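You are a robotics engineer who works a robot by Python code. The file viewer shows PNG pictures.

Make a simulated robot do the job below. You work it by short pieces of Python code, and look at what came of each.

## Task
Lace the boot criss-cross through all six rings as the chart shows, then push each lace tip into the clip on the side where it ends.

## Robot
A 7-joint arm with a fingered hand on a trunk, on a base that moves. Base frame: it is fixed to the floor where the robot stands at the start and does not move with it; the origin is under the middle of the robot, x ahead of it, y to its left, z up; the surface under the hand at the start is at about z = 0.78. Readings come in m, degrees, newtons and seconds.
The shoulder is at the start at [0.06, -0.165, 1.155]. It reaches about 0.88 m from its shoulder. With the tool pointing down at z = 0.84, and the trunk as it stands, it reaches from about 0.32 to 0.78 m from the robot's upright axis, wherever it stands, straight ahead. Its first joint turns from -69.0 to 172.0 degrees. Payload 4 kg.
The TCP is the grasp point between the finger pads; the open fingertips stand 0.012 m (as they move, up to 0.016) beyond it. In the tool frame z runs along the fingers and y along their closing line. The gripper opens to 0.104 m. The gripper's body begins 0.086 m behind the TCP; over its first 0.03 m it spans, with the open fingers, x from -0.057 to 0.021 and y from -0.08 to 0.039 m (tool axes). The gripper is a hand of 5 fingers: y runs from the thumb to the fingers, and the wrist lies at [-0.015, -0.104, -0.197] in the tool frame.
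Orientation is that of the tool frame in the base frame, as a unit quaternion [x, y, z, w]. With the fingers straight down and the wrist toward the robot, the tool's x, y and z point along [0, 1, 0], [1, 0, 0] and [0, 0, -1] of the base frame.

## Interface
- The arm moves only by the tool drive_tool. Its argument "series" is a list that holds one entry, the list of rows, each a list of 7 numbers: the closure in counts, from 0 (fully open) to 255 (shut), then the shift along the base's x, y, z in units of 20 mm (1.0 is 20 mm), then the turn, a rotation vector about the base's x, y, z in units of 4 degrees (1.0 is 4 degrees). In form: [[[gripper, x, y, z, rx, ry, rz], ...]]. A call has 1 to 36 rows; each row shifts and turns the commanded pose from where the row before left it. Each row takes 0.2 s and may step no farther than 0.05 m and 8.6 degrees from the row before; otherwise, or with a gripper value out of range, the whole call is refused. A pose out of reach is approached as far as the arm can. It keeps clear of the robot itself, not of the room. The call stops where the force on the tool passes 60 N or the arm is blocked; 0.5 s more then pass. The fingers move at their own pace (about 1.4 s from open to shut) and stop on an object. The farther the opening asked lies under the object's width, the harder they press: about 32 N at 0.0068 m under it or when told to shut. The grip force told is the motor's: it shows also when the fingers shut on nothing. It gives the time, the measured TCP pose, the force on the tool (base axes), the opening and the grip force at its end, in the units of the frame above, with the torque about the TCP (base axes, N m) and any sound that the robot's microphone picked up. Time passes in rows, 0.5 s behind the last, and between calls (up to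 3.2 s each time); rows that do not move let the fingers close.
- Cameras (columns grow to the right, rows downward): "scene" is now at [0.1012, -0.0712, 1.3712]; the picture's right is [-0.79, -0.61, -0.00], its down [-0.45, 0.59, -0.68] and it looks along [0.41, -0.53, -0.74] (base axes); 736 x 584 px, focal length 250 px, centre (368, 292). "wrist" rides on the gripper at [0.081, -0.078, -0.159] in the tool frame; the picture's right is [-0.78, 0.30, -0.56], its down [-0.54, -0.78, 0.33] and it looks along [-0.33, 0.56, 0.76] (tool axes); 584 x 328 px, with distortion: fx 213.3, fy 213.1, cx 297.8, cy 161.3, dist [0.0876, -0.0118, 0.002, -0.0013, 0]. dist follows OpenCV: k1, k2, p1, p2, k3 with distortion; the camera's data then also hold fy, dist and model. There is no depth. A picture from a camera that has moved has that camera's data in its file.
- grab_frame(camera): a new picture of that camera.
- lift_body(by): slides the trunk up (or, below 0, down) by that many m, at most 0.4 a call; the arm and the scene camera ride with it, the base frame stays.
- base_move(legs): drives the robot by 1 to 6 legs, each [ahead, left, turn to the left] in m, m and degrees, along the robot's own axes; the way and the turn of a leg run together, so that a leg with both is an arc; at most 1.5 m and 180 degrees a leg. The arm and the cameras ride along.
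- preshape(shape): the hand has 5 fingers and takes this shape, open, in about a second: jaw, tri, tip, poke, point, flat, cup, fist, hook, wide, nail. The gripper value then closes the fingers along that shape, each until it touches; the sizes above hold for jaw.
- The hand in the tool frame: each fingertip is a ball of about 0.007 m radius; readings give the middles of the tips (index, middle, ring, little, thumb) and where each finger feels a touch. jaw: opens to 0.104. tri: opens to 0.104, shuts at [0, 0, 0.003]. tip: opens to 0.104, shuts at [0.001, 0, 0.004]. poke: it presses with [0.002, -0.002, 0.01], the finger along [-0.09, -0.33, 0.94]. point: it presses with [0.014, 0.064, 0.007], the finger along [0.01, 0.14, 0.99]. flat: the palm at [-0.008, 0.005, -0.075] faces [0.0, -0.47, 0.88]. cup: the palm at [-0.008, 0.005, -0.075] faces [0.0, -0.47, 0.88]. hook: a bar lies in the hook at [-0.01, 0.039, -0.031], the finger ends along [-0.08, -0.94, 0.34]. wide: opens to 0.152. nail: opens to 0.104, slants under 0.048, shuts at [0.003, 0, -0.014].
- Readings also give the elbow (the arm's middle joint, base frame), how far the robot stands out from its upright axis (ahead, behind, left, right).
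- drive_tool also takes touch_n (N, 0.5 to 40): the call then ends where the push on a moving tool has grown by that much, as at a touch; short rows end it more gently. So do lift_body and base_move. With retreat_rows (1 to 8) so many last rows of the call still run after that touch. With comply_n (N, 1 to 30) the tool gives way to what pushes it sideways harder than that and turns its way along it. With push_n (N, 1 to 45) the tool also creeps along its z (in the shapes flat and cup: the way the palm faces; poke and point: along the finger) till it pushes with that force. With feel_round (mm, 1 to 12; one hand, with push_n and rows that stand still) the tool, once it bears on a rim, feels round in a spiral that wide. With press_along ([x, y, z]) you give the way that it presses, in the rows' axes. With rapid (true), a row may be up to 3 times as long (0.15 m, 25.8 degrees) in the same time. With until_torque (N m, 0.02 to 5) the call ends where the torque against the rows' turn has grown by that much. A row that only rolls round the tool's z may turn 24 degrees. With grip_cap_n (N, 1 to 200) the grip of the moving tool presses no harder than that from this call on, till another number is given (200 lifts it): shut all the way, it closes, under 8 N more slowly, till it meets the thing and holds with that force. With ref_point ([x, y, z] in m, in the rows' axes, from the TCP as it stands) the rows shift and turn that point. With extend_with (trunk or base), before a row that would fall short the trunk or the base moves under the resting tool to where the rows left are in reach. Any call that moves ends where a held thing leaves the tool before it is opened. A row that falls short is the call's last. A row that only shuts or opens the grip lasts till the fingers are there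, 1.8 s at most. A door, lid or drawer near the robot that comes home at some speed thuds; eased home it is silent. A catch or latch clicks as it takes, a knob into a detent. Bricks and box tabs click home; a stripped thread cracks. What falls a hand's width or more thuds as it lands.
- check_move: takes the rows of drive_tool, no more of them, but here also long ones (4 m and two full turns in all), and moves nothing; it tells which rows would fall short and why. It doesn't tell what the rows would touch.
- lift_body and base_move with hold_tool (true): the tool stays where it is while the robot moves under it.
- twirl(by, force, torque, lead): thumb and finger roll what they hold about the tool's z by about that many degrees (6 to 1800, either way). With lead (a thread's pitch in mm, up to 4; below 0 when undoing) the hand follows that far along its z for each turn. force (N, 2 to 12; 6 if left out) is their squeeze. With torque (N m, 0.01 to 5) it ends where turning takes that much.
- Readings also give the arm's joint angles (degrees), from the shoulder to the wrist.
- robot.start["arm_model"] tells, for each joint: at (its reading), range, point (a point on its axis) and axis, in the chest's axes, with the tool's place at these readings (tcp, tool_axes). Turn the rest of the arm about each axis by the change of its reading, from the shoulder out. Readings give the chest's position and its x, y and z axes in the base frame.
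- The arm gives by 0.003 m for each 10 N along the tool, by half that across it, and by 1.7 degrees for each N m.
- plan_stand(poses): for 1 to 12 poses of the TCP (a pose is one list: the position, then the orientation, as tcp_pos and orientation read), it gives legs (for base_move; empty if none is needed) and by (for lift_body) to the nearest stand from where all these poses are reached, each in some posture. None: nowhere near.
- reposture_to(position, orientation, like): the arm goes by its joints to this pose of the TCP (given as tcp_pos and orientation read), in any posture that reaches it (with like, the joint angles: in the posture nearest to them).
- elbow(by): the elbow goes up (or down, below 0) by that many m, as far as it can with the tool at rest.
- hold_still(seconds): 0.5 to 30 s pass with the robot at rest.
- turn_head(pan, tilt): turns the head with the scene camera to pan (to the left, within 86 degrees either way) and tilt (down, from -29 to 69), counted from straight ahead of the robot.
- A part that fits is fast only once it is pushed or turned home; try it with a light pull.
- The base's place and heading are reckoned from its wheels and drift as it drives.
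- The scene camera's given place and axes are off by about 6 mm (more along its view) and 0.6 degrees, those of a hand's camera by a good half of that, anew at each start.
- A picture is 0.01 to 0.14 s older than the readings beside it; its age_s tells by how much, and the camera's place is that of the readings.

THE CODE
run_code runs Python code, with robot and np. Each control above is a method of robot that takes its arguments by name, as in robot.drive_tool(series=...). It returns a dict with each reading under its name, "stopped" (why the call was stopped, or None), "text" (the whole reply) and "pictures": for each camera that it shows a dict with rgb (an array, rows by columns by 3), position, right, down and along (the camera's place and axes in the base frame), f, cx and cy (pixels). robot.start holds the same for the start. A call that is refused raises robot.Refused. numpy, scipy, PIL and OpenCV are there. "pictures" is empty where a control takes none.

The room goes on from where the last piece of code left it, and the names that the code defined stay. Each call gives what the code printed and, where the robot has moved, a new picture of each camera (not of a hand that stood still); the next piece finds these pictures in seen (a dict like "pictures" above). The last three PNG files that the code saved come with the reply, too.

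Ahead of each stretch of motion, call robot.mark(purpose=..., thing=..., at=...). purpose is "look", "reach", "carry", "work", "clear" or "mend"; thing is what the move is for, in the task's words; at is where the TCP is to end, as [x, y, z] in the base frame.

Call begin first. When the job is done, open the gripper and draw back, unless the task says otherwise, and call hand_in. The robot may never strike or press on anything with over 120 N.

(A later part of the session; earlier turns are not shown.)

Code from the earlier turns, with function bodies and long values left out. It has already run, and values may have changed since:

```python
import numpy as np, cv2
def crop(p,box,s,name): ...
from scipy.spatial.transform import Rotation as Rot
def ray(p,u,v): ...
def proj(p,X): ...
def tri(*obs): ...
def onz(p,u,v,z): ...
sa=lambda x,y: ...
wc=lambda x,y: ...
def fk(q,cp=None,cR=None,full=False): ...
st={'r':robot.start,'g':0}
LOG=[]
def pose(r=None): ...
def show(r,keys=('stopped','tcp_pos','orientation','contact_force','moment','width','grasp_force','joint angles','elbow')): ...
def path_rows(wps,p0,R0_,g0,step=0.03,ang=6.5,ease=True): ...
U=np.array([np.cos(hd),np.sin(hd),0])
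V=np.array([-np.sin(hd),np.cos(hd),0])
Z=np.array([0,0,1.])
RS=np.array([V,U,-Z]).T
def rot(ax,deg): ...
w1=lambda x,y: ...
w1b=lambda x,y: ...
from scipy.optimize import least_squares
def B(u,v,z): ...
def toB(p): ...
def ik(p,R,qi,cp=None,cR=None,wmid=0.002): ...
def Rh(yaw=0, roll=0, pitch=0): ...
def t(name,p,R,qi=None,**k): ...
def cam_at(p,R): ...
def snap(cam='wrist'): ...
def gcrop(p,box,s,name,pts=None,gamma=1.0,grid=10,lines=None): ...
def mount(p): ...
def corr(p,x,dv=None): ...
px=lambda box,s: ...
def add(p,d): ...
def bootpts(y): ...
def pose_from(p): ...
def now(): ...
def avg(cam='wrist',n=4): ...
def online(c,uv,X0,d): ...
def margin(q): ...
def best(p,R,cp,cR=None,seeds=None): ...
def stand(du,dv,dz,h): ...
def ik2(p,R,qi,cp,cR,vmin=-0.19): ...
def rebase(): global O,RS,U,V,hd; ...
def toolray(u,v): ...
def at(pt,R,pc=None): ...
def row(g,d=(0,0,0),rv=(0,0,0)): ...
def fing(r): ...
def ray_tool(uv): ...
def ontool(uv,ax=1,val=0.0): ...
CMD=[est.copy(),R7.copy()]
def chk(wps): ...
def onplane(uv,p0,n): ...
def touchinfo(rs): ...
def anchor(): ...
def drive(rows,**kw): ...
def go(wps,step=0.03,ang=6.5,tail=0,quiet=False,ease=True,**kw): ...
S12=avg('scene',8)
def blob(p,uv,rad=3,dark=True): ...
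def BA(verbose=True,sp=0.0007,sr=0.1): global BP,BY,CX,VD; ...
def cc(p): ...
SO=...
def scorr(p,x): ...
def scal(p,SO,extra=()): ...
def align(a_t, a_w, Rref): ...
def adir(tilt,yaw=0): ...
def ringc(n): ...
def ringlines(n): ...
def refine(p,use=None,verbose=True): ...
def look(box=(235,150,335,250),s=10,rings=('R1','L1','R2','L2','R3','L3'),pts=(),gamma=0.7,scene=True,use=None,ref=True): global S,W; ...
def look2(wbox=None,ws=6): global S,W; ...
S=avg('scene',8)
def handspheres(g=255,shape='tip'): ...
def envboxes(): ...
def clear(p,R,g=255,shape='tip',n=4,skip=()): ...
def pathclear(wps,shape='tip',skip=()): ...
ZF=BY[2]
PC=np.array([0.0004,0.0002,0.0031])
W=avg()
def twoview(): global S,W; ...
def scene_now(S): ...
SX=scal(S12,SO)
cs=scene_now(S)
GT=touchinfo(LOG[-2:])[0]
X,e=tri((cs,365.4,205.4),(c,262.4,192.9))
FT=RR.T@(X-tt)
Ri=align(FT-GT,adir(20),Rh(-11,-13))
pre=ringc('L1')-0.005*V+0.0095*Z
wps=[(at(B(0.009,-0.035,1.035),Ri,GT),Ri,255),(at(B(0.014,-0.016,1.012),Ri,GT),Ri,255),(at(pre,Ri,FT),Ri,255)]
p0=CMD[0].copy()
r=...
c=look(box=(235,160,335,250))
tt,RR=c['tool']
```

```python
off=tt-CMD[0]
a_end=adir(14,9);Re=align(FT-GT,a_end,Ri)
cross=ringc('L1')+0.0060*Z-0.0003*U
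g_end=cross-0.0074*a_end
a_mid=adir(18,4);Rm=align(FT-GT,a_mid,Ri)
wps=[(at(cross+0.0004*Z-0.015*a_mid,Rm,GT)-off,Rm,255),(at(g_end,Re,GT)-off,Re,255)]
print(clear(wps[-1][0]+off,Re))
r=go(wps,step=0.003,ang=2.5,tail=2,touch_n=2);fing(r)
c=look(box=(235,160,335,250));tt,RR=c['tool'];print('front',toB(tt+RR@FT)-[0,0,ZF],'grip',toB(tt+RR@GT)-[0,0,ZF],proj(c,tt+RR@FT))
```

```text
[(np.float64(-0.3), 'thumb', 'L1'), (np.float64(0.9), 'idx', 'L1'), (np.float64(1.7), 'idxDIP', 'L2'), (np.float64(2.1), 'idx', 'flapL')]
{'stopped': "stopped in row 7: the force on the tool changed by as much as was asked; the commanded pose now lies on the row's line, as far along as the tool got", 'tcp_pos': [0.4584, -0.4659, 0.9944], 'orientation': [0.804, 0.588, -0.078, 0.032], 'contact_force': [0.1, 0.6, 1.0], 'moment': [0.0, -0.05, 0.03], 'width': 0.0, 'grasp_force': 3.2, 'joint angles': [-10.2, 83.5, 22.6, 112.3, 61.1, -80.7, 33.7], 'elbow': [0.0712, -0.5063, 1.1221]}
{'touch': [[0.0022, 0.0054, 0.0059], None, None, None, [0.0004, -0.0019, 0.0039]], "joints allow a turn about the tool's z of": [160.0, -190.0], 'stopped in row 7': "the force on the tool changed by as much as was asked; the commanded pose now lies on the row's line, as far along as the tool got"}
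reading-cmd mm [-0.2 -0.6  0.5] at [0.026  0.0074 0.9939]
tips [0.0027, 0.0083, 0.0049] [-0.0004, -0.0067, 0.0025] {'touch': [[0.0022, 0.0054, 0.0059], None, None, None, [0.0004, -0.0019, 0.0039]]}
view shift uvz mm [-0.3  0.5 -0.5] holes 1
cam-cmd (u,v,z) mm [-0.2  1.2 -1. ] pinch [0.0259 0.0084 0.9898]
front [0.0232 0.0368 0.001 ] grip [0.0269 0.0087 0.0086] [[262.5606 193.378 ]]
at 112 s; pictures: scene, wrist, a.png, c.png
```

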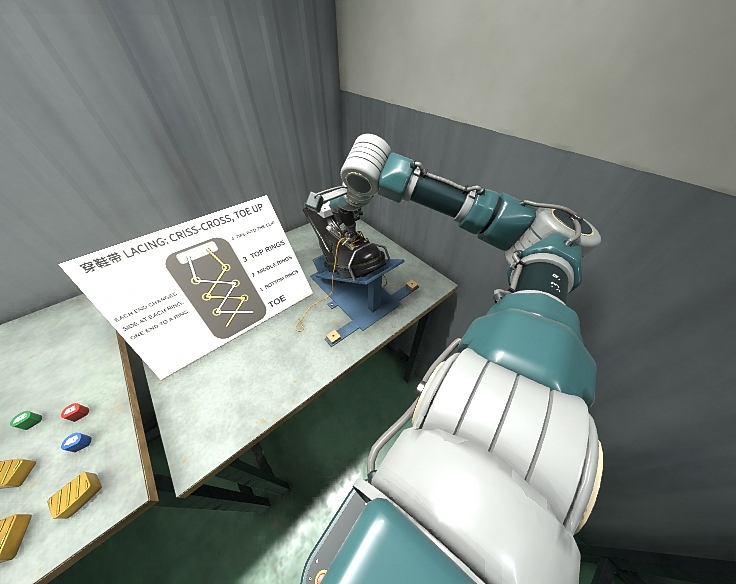

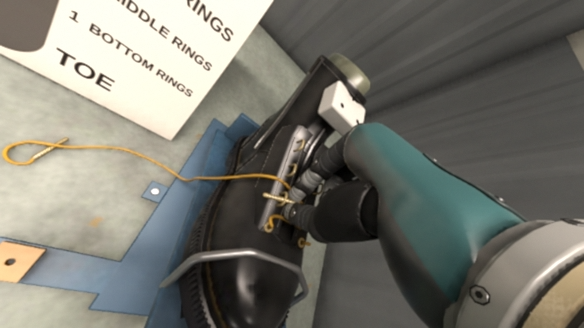

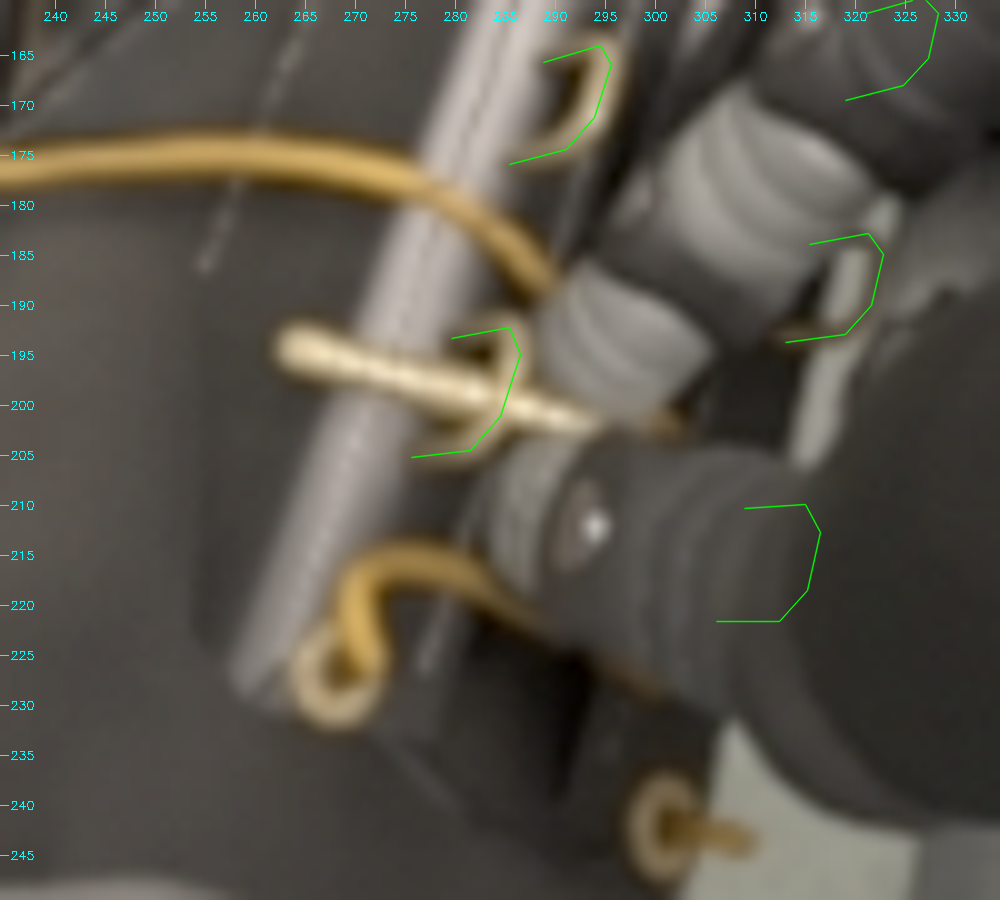

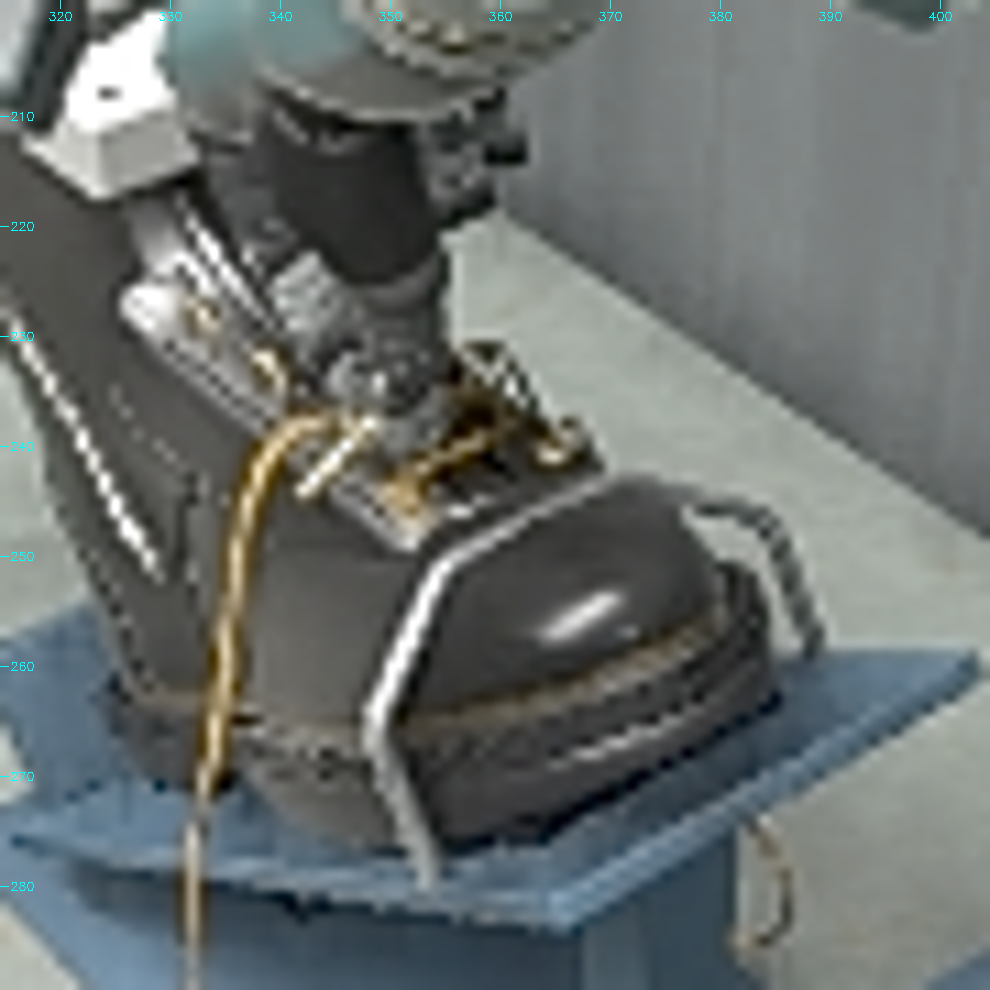

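```python
off=0.0007*V-0.0009*Z-0.0004*U
a_end=adir(16,8);Re=rot(a_end,-6)@align(FT-GT,a_end,CMD[1]);print('y up',Re[:,1]@Z)
g_end=ringc('L1')+0.0073*Z-0.0002*U-0.0072*a_end
g_now=CMD[0]+off+CMD[1]@GT;print(toB(g_now),toB(g_end))
wps=[(at(g_now+0.0008*Z+0.0005*V,Re,GT)-off,Re,255),(at(g_end,Re,GT)-off,Re,255)]
r=go(wps,step=0.0015,ang=2.5,tail=2,touch_n=2.5);fing(r)
c=look(box=(235,160,335,250));tt,RR=c['tool'];print('front',toB(tt+RR@FT)-[0,0,ZF],'grip',toB(tt+RR@GT)-[0,0,ZF],proj(c,tt+RR@FT))
```

```text
y up 0.05917209577796128
[0.0267 0.0082 0.9884] [0.0264 0.0129 0.989 ]
{'stopped': "stopped in row 8: the force on the tool changed by as much as was asked; the commanded pose now lies on the row's line, as far along as the tool got", 'tcp_pos': [0.4589, -0.4616, 0.9936], 'orientation': [0.795, 0.601, -0.046, 0.067], 'contact_force': [-0.1, -1.0, -0.1], 'moment': [0.01, 0.03, 0.0], 'width': 0.0, 'grasp_force': 3.3, 'joint angles': [-11.3, 75.5, 27.8, 116.3, 54.8, -81.0, 30.1], 'elbow': [0.0616, -0.4963, 1.0787]}
{'touch': [[0.0017, 0.0036, 0.0044], None, None, None, [0.0015, -0.0008, 0.0041]], "joints allow a turn about the tool's z of": [140.0, -200.0], 'stopped in row 8': "the force on the tool changed by as much as was asked; the commanded pose now lies on the row's line, as far along as the tool got"}
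reading-cmd mm [ 0.2 -0.1  0.2] at [0.0252 0.0111 0.9934]
tips [0.0027, 0.0083, 0.0049] [-0.0011, -0.0075, 0.0034] {'touch': [[0.0017, 0.0036, 0.0044], None, None, None, [0.0015, -0.0008, 0.0041]]}
view shift uvz mm [-0.1  0.8 -0.7] holes 1
cam-cmd (u,v,z) mm [-0.3  0.8 -0.9] pinch [0.0253 0.0118 0.9894]
front [0.0224 0.0401 0.0004] grip [0.0265 0.0121 0.0084] [[262.5606 193.378 ]]
at 114 s; pictures: scene, wrist, a.png, c.png
```

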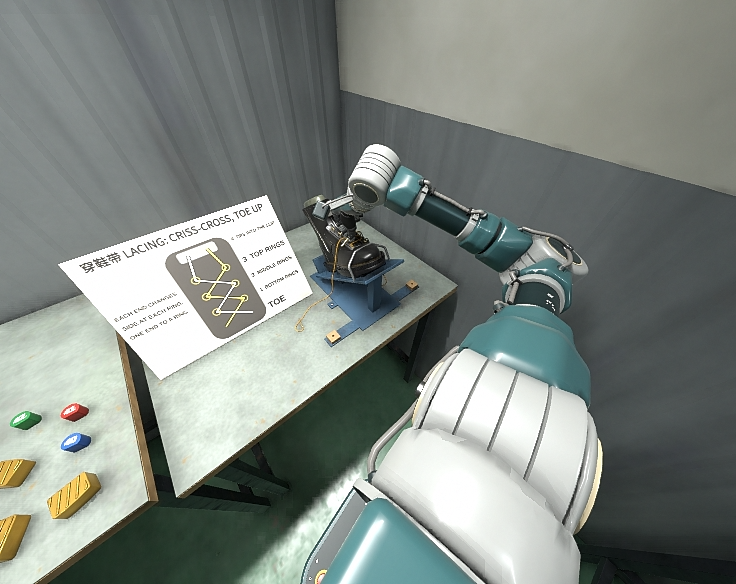

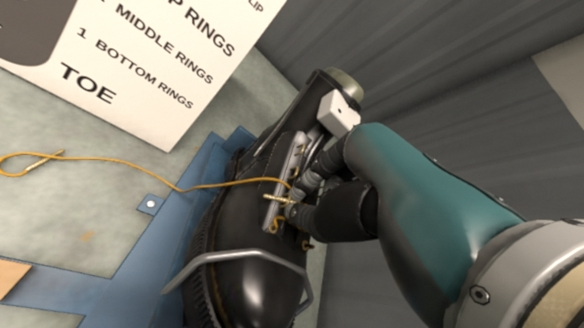

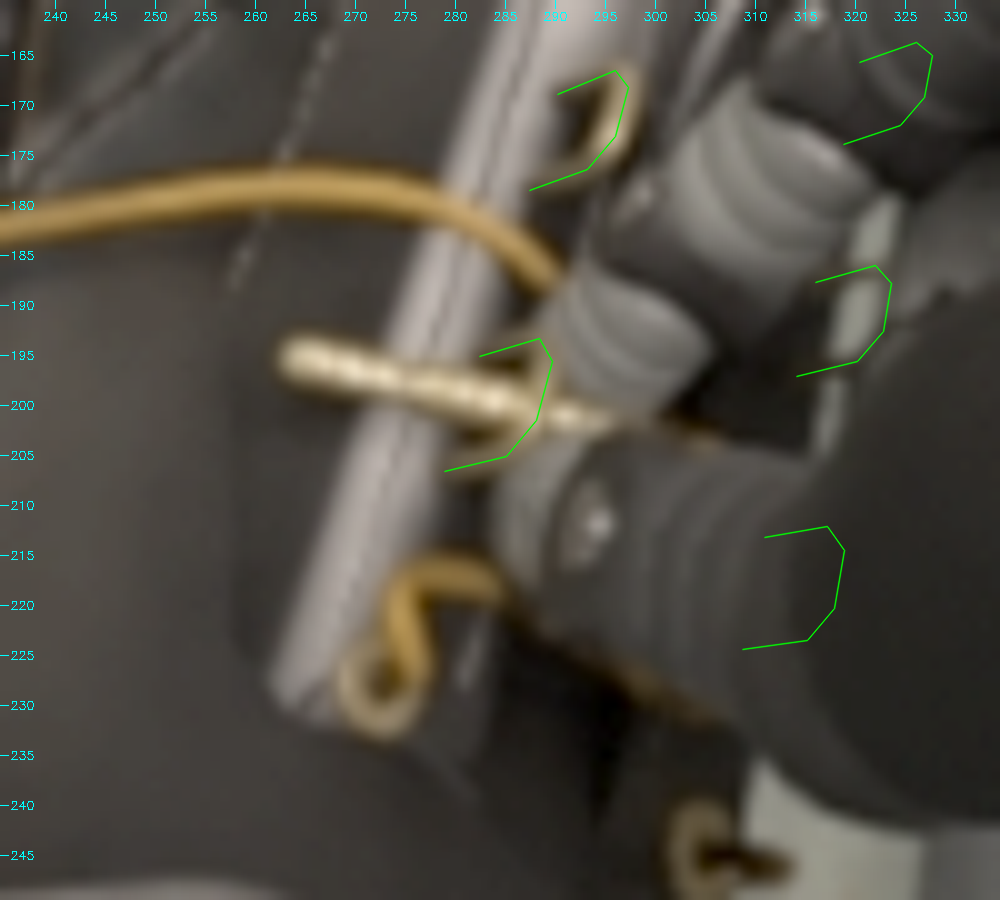

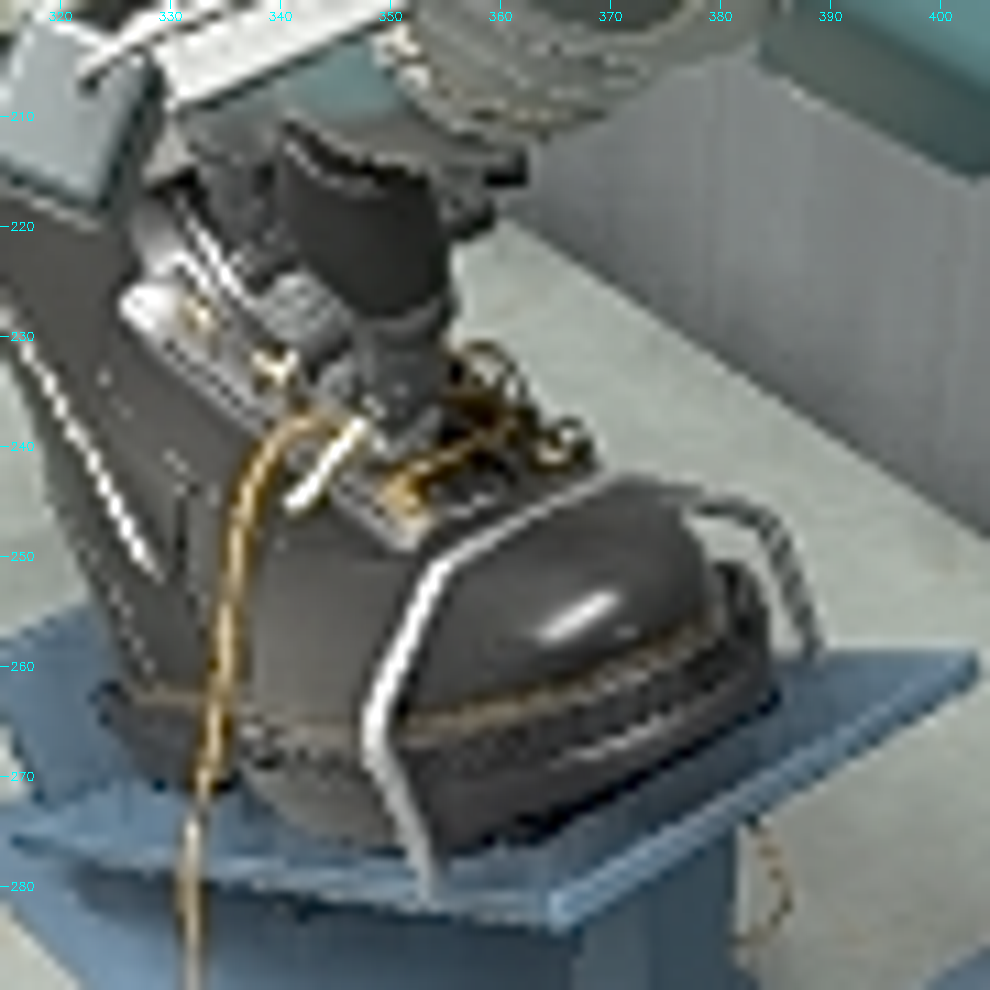

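```python
robot.mark(purpose='reach',thing='right lace tip',at=list(at(B(0.024,0.036,ZF+0.002),Rh(0,-10,-8))))
p0=CMD[0].copy()
rows=[row(243,-0.0004*V),row(236),row(234)]
Rg=Rh(0,-10,-8)
wps=[(p0+0.008*Z-0.002*V,CMD[1],232),(at(B(0.025,0.012,ZF+0.028),Rg),Rg,228),(at(B(0.024,0.034,ZF+0.027),Rg),Rg,228),(at(B(0.024,0.040,ZF+0.020),Rg),Rg,228)]
rows+=path_rows(wps,p0-0.0004*V,CMD[1],234,0.007,3)+[row(228)]*2
r=drive(rows);show(r);fing(r)
c=look(box=(250,170,350,260));tt,RR=c['tool']
```

```text
{'stopped': None, 'tcp_pos': [0.4638, -0.4306, 1.0036], 'orientation': [0.78, 0.616, -0.111, 0.002], 'contact_force': [0.0, -0.3, -0.4], 'moment': [-0.04, -0.01, 0.03], 'width': 0.0115, 'grasp_force': 0.0, 'joint angles': [-14.1, 98.5, 18.6, 111.6, 73.5, -73.5, 37.8], 'elbow': [0.0973, -0.4997, 1.2042]}
{'mean force': [-0.17, 0.01, 0.35], "joints allow a turn about the tool's z of": [150.0, -180.0]}
tips [0.0013, 0.0122, 0.0041] [-0.0007, -0.0121, 0.0021] {}
view shift uvz mm [ 0.1 -0.5  0.5] holes 0
cam-cmd (u,v,z) mm [-0.4  3.4  0.3] pinch [0.0236 0.0434 0.9999]
at 118 s; pictures: scene, wrist, a.png, c.png
```

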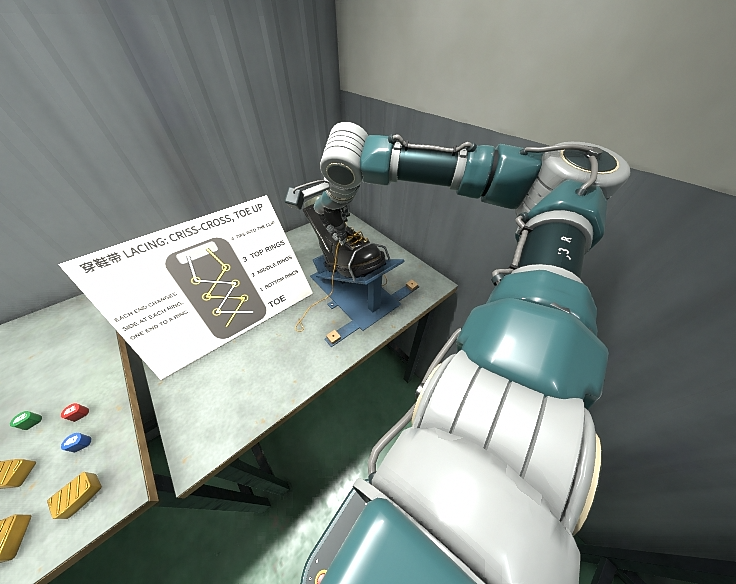

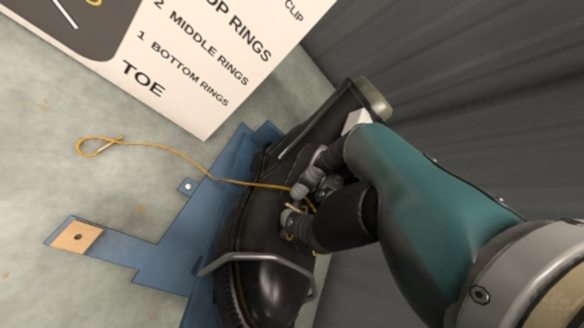

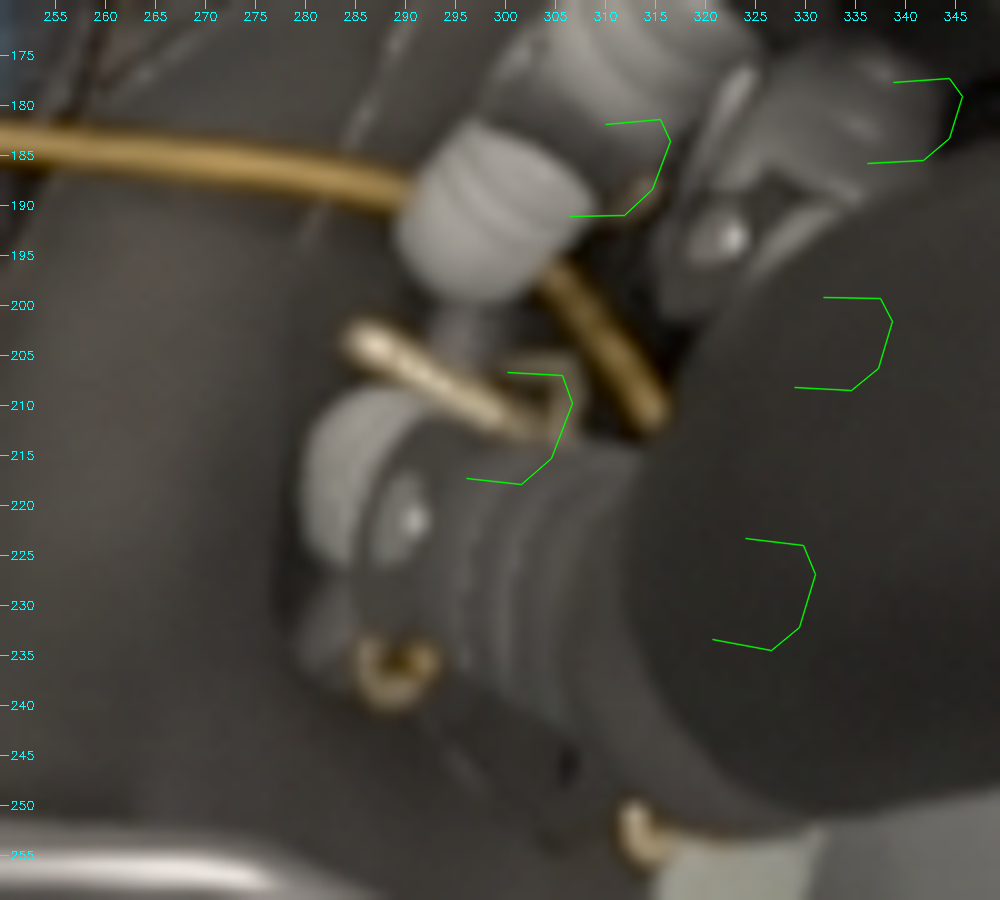

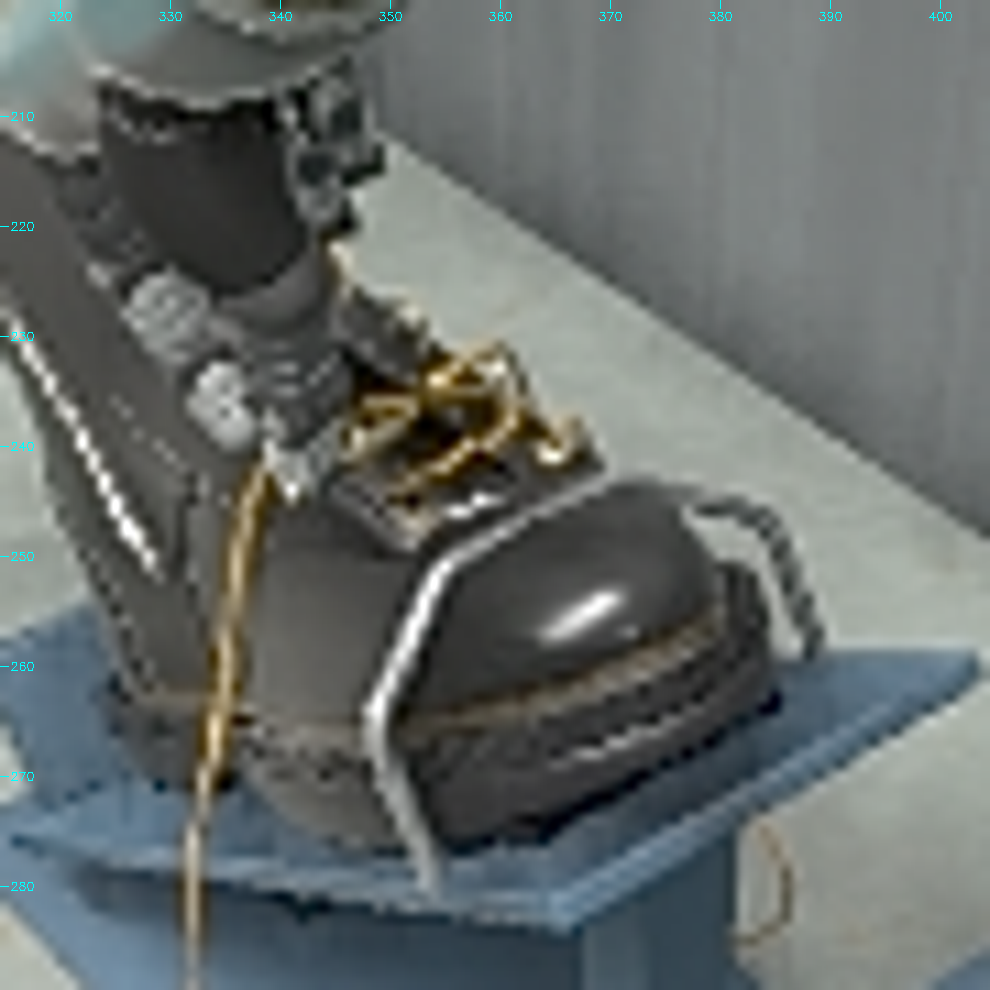

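```python
def refine_pts(p,obs,sp=0.0012):
    def f(x):
        c=corr(p,CX,x);return np.r_[((proj(c,[BP[k] if isinstance(k,str) else k for k,_ in obs])-np.array([uv for _,uv in obs]))/0.5).ravel(),x[:3]/sp,x[3:]/np.radians(0.12)]
    s=least_squares(f,np.zeros(6),x_scale=0.001);print('view shift uvz mm',(s.x[:3]@np.array([U,V,Z]).T*1000).round(1),'res',s.fun[:-6].round(1));return corr(p,CX,s.x)
c=refine_pts(W,[('L1f',(300.3,206.3)),('eyeL',(288.7,236.2)),('bL_h',blob(W,(79,237),4))]);tt,RR=c['tool']
print('pinch',toB(tt+RR@PC)-[0,0,ZF],'cmd',toB(CMD[0]+CMD[1]@PC)-[0,0,ZF],'reading',toB(st['r']['tcp_pos']+CMD[1]@PC)-[0,0,ZF])
print('front',toB(onz(c,284.5,202.8,ZF+0.002)),toB(onz(c,299,210.7,ZF+0.002)))
cs=scene_now(S);print(proj(cs,[onz(c,284.5,202.8,ZF+z) for z in (0.002,-0.002)]))
gcrop(S,(328,228,358,252),30,'b.png',gamma=0.9,grid=5)
```

```text
view shift uvz mm [-0.3 -1.3 -0.4] res [ 0.2 -0.6 -0.5 -0.5  0.5  1.5]
pinch [0.0232 0.0426 0.0194] cmd [0.024 0.04  0.02 ] reading [0.0232 0.0422 0.0208]
front [0.0242 0.0407 0.9817] [0.0258 0.0208 0.9817]
[[339.6511 244.8417]
 [340.3378 245.4914]]
at 118 s; pictures: b.png
```

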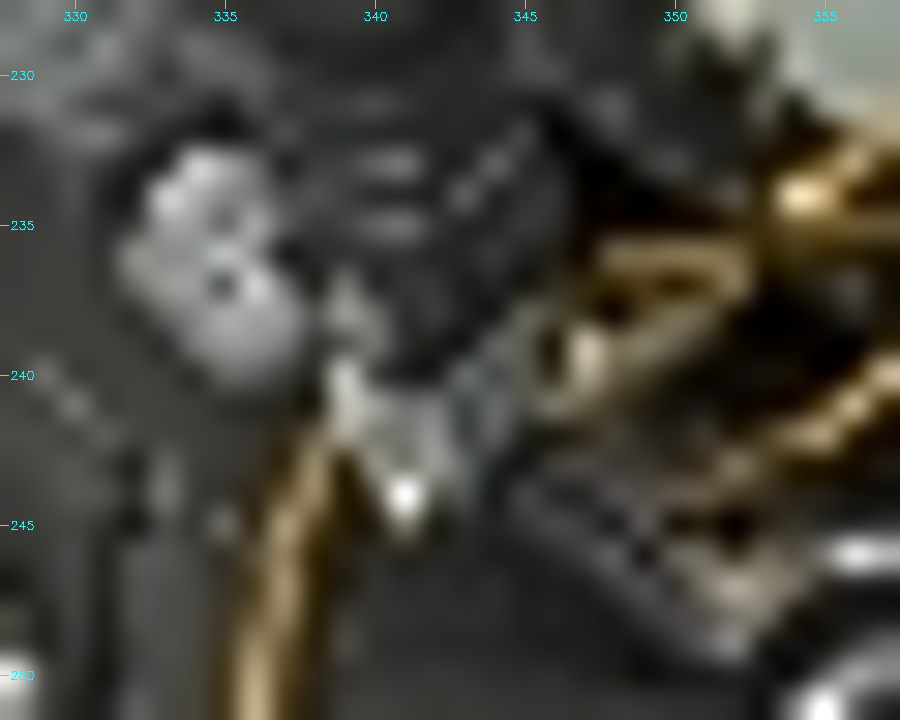

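```python
gp=B(0.0246,0.0362,ZF+0.0018);off=-0.0008*U+0.0018*V-0.0008*Z
Rg=Rh(3,-10,-8)
wps=[(at(gp+0.008*Z+0.0015*V,Rg)-off,Rg,232),(at(gp,Rg)-off,Rg,232)]
r=go(wps,step=0.004,ang=2.5,tail=3,touch_n=2);fing(r)
W=avg();c=corr(W,CX);tt,RR=c['tool'];print('pinch',toB(tt+RR@PC)-[0,0,ZF],'reading',toB(st['r']['tcp_pos']+CMD[1]@PC)-[0,0,ZF])
gcrop(W,(265,175,335,245),14,'a.png',gamma=0.7,grid=5,lines=[proj(c,ringlines('L1'))],pts=proj(c,[gp,BP['eyeL'],tt+RR@PC]))
```

```text
{'stopped': "stopped in row 9: the force on the tool changed by as much as was asked; the commanded pose now lies on the row's line, as far along as the tool got", 'tcp_pos': [0.4655, -0.4382, 0.9867], 'orientation': [0.764, 0.636, -0.11, 0.002], 'contact_force': [-0.1, 2.5, 2.7], 'moment': [0.0, -0.01, 0.04], 'width': 0.0095, 'grasp_force': 0.0, 'joint angles': [-14.4, 96.2, 17.4, 110.4, 72.6, -71.2, 33.3], 'elbow': [0.0866, -0.5031, 1.1935]}
{'mean force': [0.22, 0.92, 1.42], 'touch': [[-0.0047, 0.0125, 0.0117], None, None, None, None], "joints allow a turn about the tool's z of": [160.0, -180.0], 'stopped in row 9': "the force on the tool changed by as much as was asked; the commanded pose now lies on the row's line, as far along as the tool got"}
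reading-cmd mm [ 0.  -0.8  0.8] at [0.0266 0.0361 0.9859]
tips [0.0012, 0.0117, 0.0037] [-0.0007, -0.0121, 0.0021] {'touch': [[-0.0047, 0.0125, 0.0117], None, None, None, None]}
pinch [0.0261 0.0367 0.0023] reading [0.0265 0.0351 0.0039]
at 120 s; pictures: scene, wrist, a.png
```

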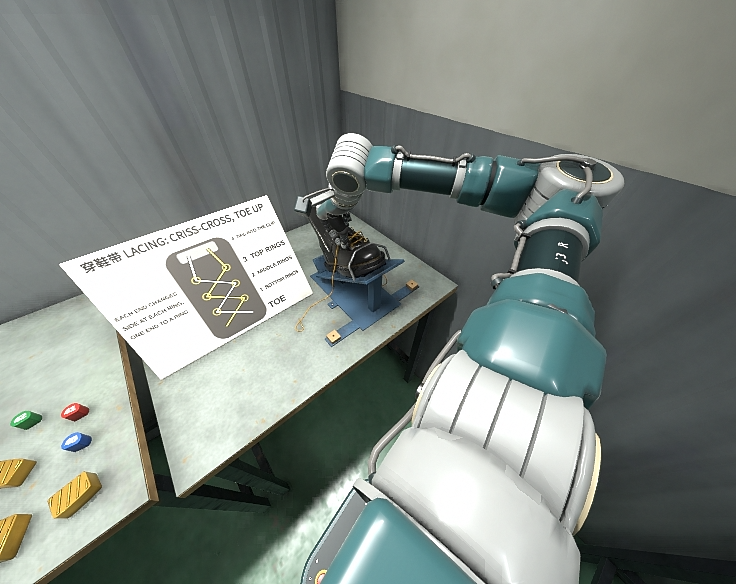

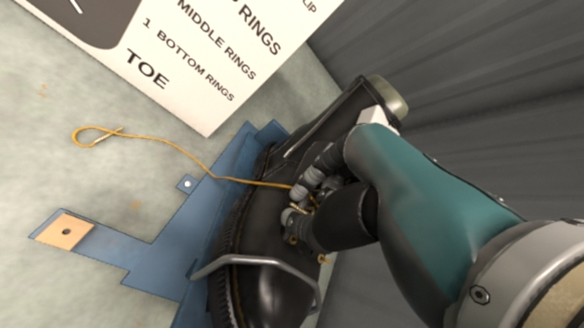

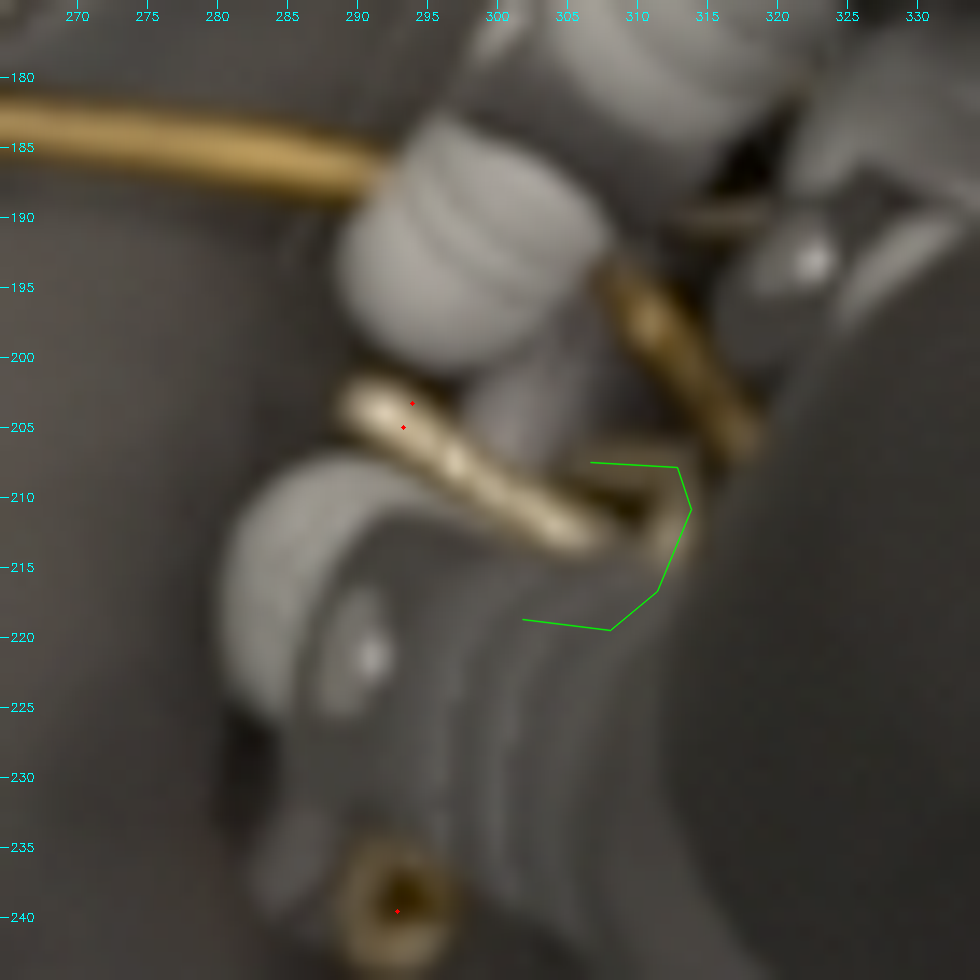

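```python
d=0.0007*V-0.0011*Z-0.0008*U
r=drive([row(232,d*0.5),row(232,d*0.5),row(232),row(255),row(255),row(255)],grip_cap_n=3);show(r);fing(r)
W=avg();c=corr(W,CX);tt,RR=c['tool'];print('pinch',toB(tt+RR@PC)-[0,0,ZF],'reading',toB(st['r']['tcp_pos']+CMD[1]@PC)-[0,0,ZF])
gcrop(W,(265,175,335,245),14,'a.png',gamma=0.7,grid=5)
```

```text
{'stopped': None, 'tcp_pos': [0.4659, -0.4375, 0.9841], 'orientation': [0.765, 0.634, -0.111, 0.001], 'contact_force': [-0.3, 0.7, 0.6], 'moment': [0.04, -0.03, 0.0], 'width': 0.0, 'grasp_force': 3.0, 'joint angles': [-14.5, 96.2, 17.3, 110.6, 72.4, -71.2, 33.6], 'elbow': [0.0866, -0.5031, 1.1935]}
{'mean force': [0.14, 1.35, 0.7], 'touch': [[0.0002, 0.0015, 0.0051], None, None, None, [-0.002, -0.0044, 0.0059]], "joints allow a turn about the tool's z of": [160.0, -180.0]}
tips [0.0014, 0.0061, 0.0036] [0.0, -0.0086, 0.0029] {'touch': [[0.0002, 0.0015, 0.0051], None, None, None, [-0.002, -0.0044, 0.0059]]}
pinch [0.0254 0.0363 0.001 ] reading [0.0268 0.0359 0.0013]
at 123 s; pictures: scene, wrist, a.png
```

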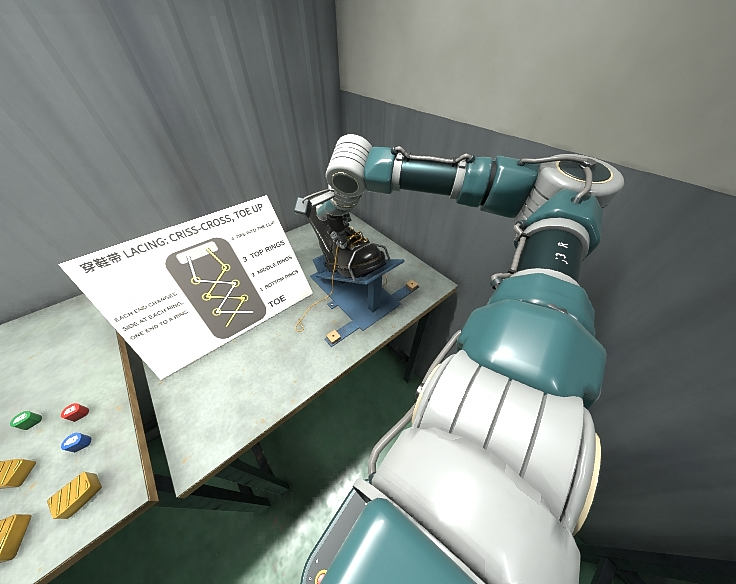

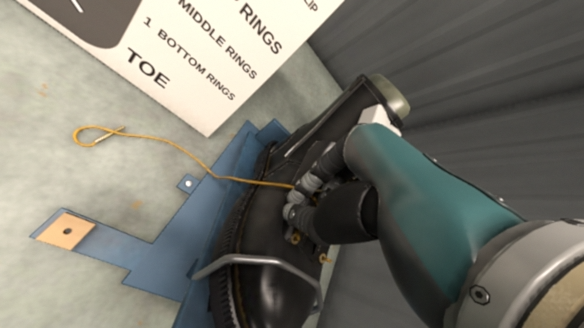

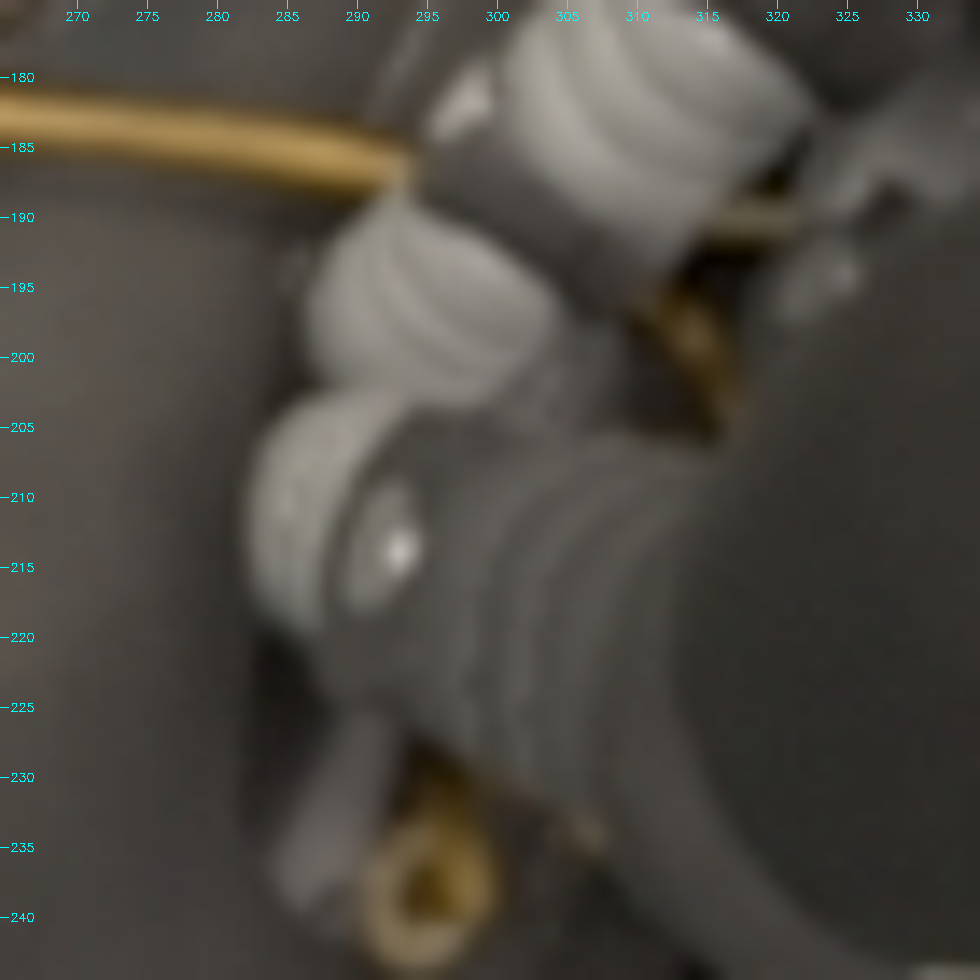

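```python
p0=CMD[0].copy()
robot.mark(purpose='work',thing='pull the right lace through the bottom left ring',at=list(p0+0.016*V+0.003*Z))
r=go([(p0+0.016*V+0.003*Z,Rg,255)],step=0.004,tail=2);fing(r)
c=look(box=(265,175,345,245),s=12,ref=False,rings=('L1',))
```

```text
{'stopped': None, 'tcp_pos': [0.4675, -0.4214, 0.9877], 'orientation': [0.764, 0.635, -0.111, 0.002], 'contact_force': [0.0, 0.0, 0.7], 'moment': [0.01, 0.04, 0.0], 'width': 0.0, 'grasp_force': 2.8, 'joint angles': [-16.6, 99.8, 17.8, 112.0, 73.7, -69.4, 37.2], 'elbow': [0.0987, -0.5005, 1.2097]}
{'mean force': [-0.15, -0.24, -0.15], "joints allow a turn about the tool's z of": [150.0, -180.0]}
reading-cmd mm [-0.8 -0.5 -0.1] at [0.0258 0.0528 0.9878]
tips [0.0021, 0.0033, 0.0037] [-0.0007, -0.005, 0.0013] {}
cam-cmd (u,v,z) mm [ 0.4 -0.9 -0.3] pinch [0.0259 0.0517 0.9843]
at 124 s; pictures: scene, wrist, a.png, c.png
```

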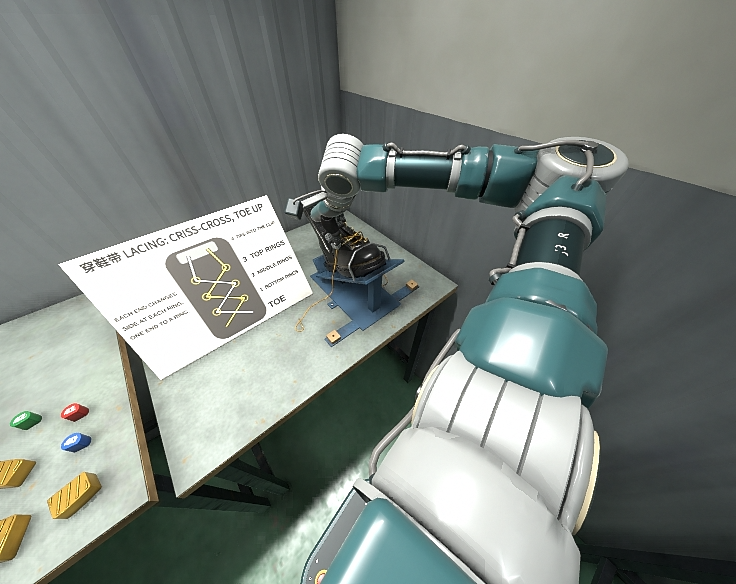

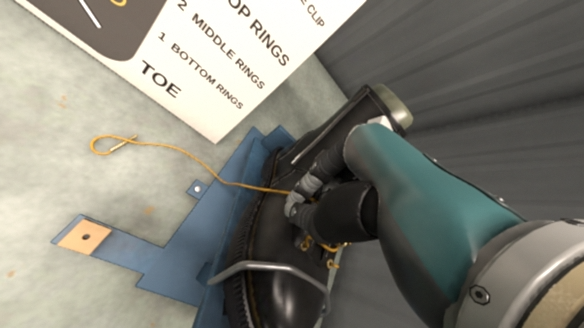

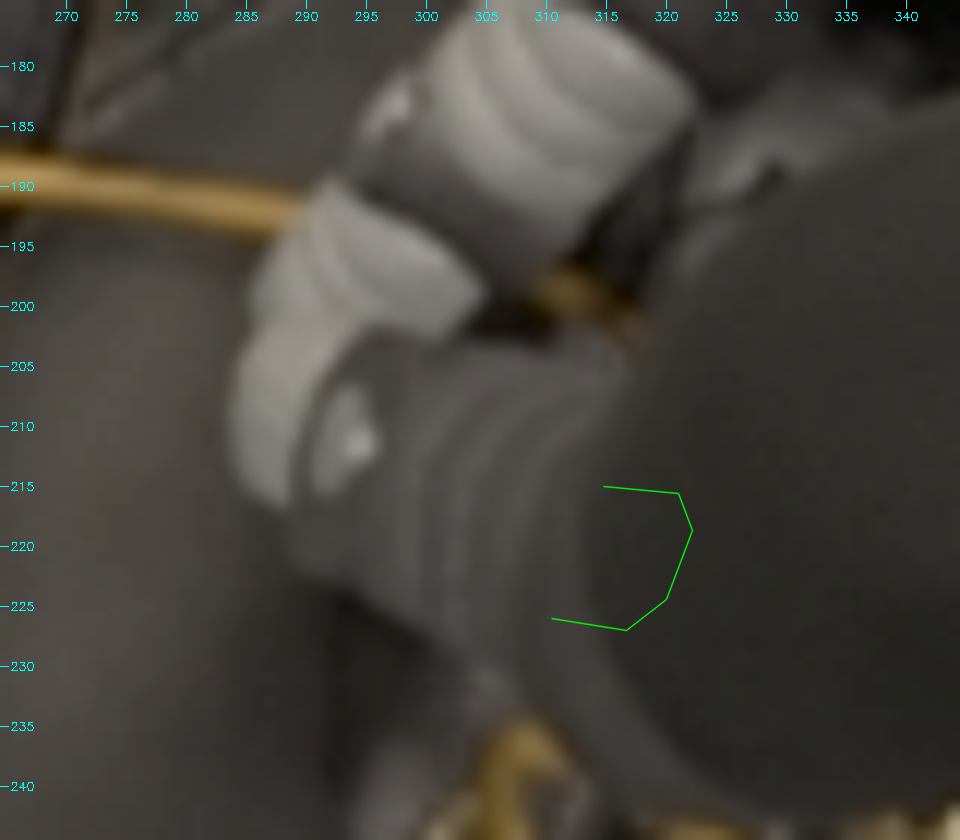

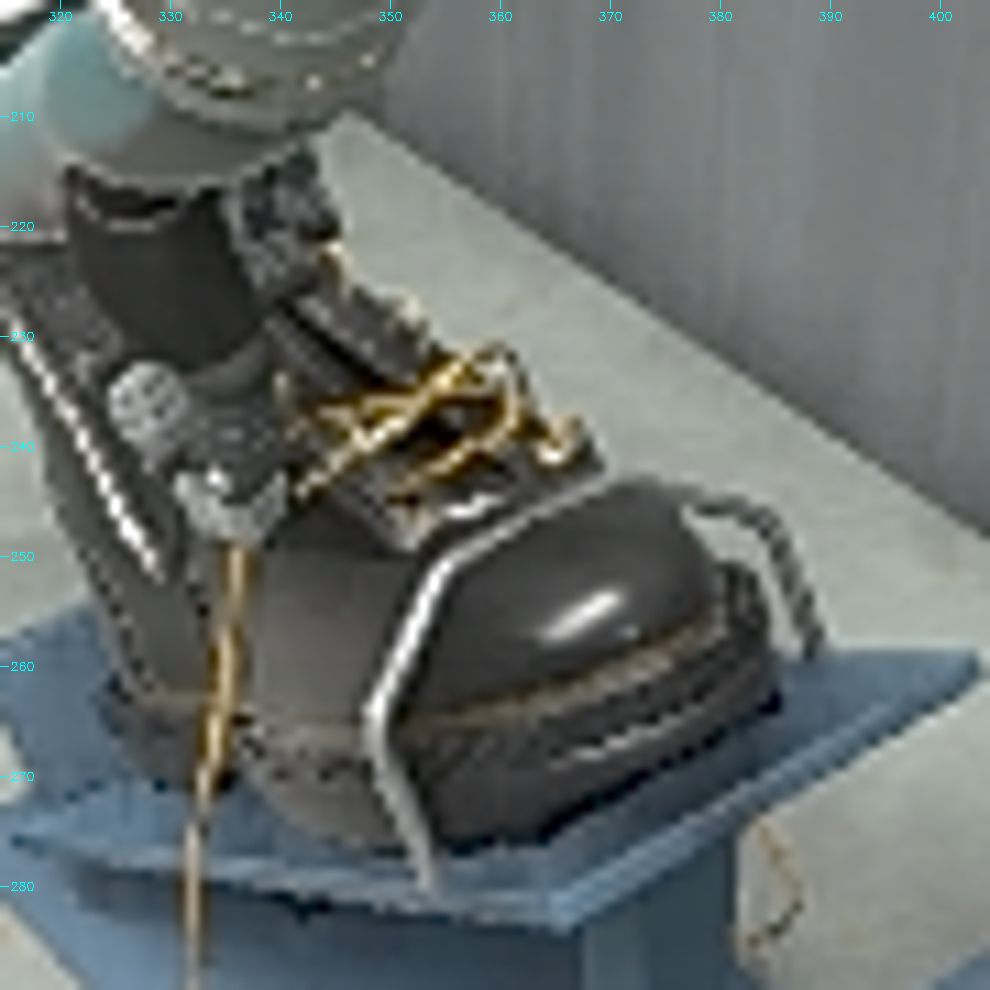

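```python
S_empty=avg('scene',10)
gcrop(S_empty,(332,226,368,252),26,'b.png',gamma=0.9,grid=5)
p0=CMD[0].copy();Rg=Rh(3,-14,-6)
tp=at(B(0.0255,0.039,ZF+0.015),Rg)
robot.mark(purpose='mend',thing='right lace tip',at=list(tp))
r=go([(p0+0.008*Z-0.002*V,Rg,236),(tp,Rg,230)],step=0.005,ang=3,tail=3);fing(r)
W=avg();c=corr(W,CX);tt,RR=c['tool'];print('pinch',toB(tt+RR@PC)-[0,0,ZF],'reading',toB(st['r']['tcp_pos']+CMD[1]@PC)-[0,0,ZF])
gcrop(W,(265,175,335,245),14,'a.png',gamma=0.7,grid=5,lines=[proj(c,ringlines('L1'))],pts=proj(c,[BP['eyeL']]))
```

```text
{'stopped': None, 'tcp_pos': [0.4656, -0.4353, 0.9974], 'orientation': [0.762, 0.633, -0.128, 0.037], 'contact_force': [-0.5, 0.7, -1.1], 'moment': [0.03, 0.02, -0.01], 'width': 0.0114, 'grasp_force': 0.1, 'joint angles': [-13.5, 98.0, 16.7, 113.3, 68.8, -72.3, 36.0], 'elbow': [0.0906, -0.5023, 1.2023]}
{'mean force': [0.01, -0.28, 0.36], "joints allow a turn about the tool's z of": [150.0, -190.0]}
reading-cmd mm [ 0.3 -1.3 -0.4] at [0.0256 0.0394 0.9978]
tips [0.0019, 0.0122, 0.0039] [-0.0004, -0.013, 0.0016] {}
pinch [0.027  0.0379 0.0132] reading [0.0261 0.0378 0.0146]
at 126 s; pictures: scene, wrist, b.png, a.png
```

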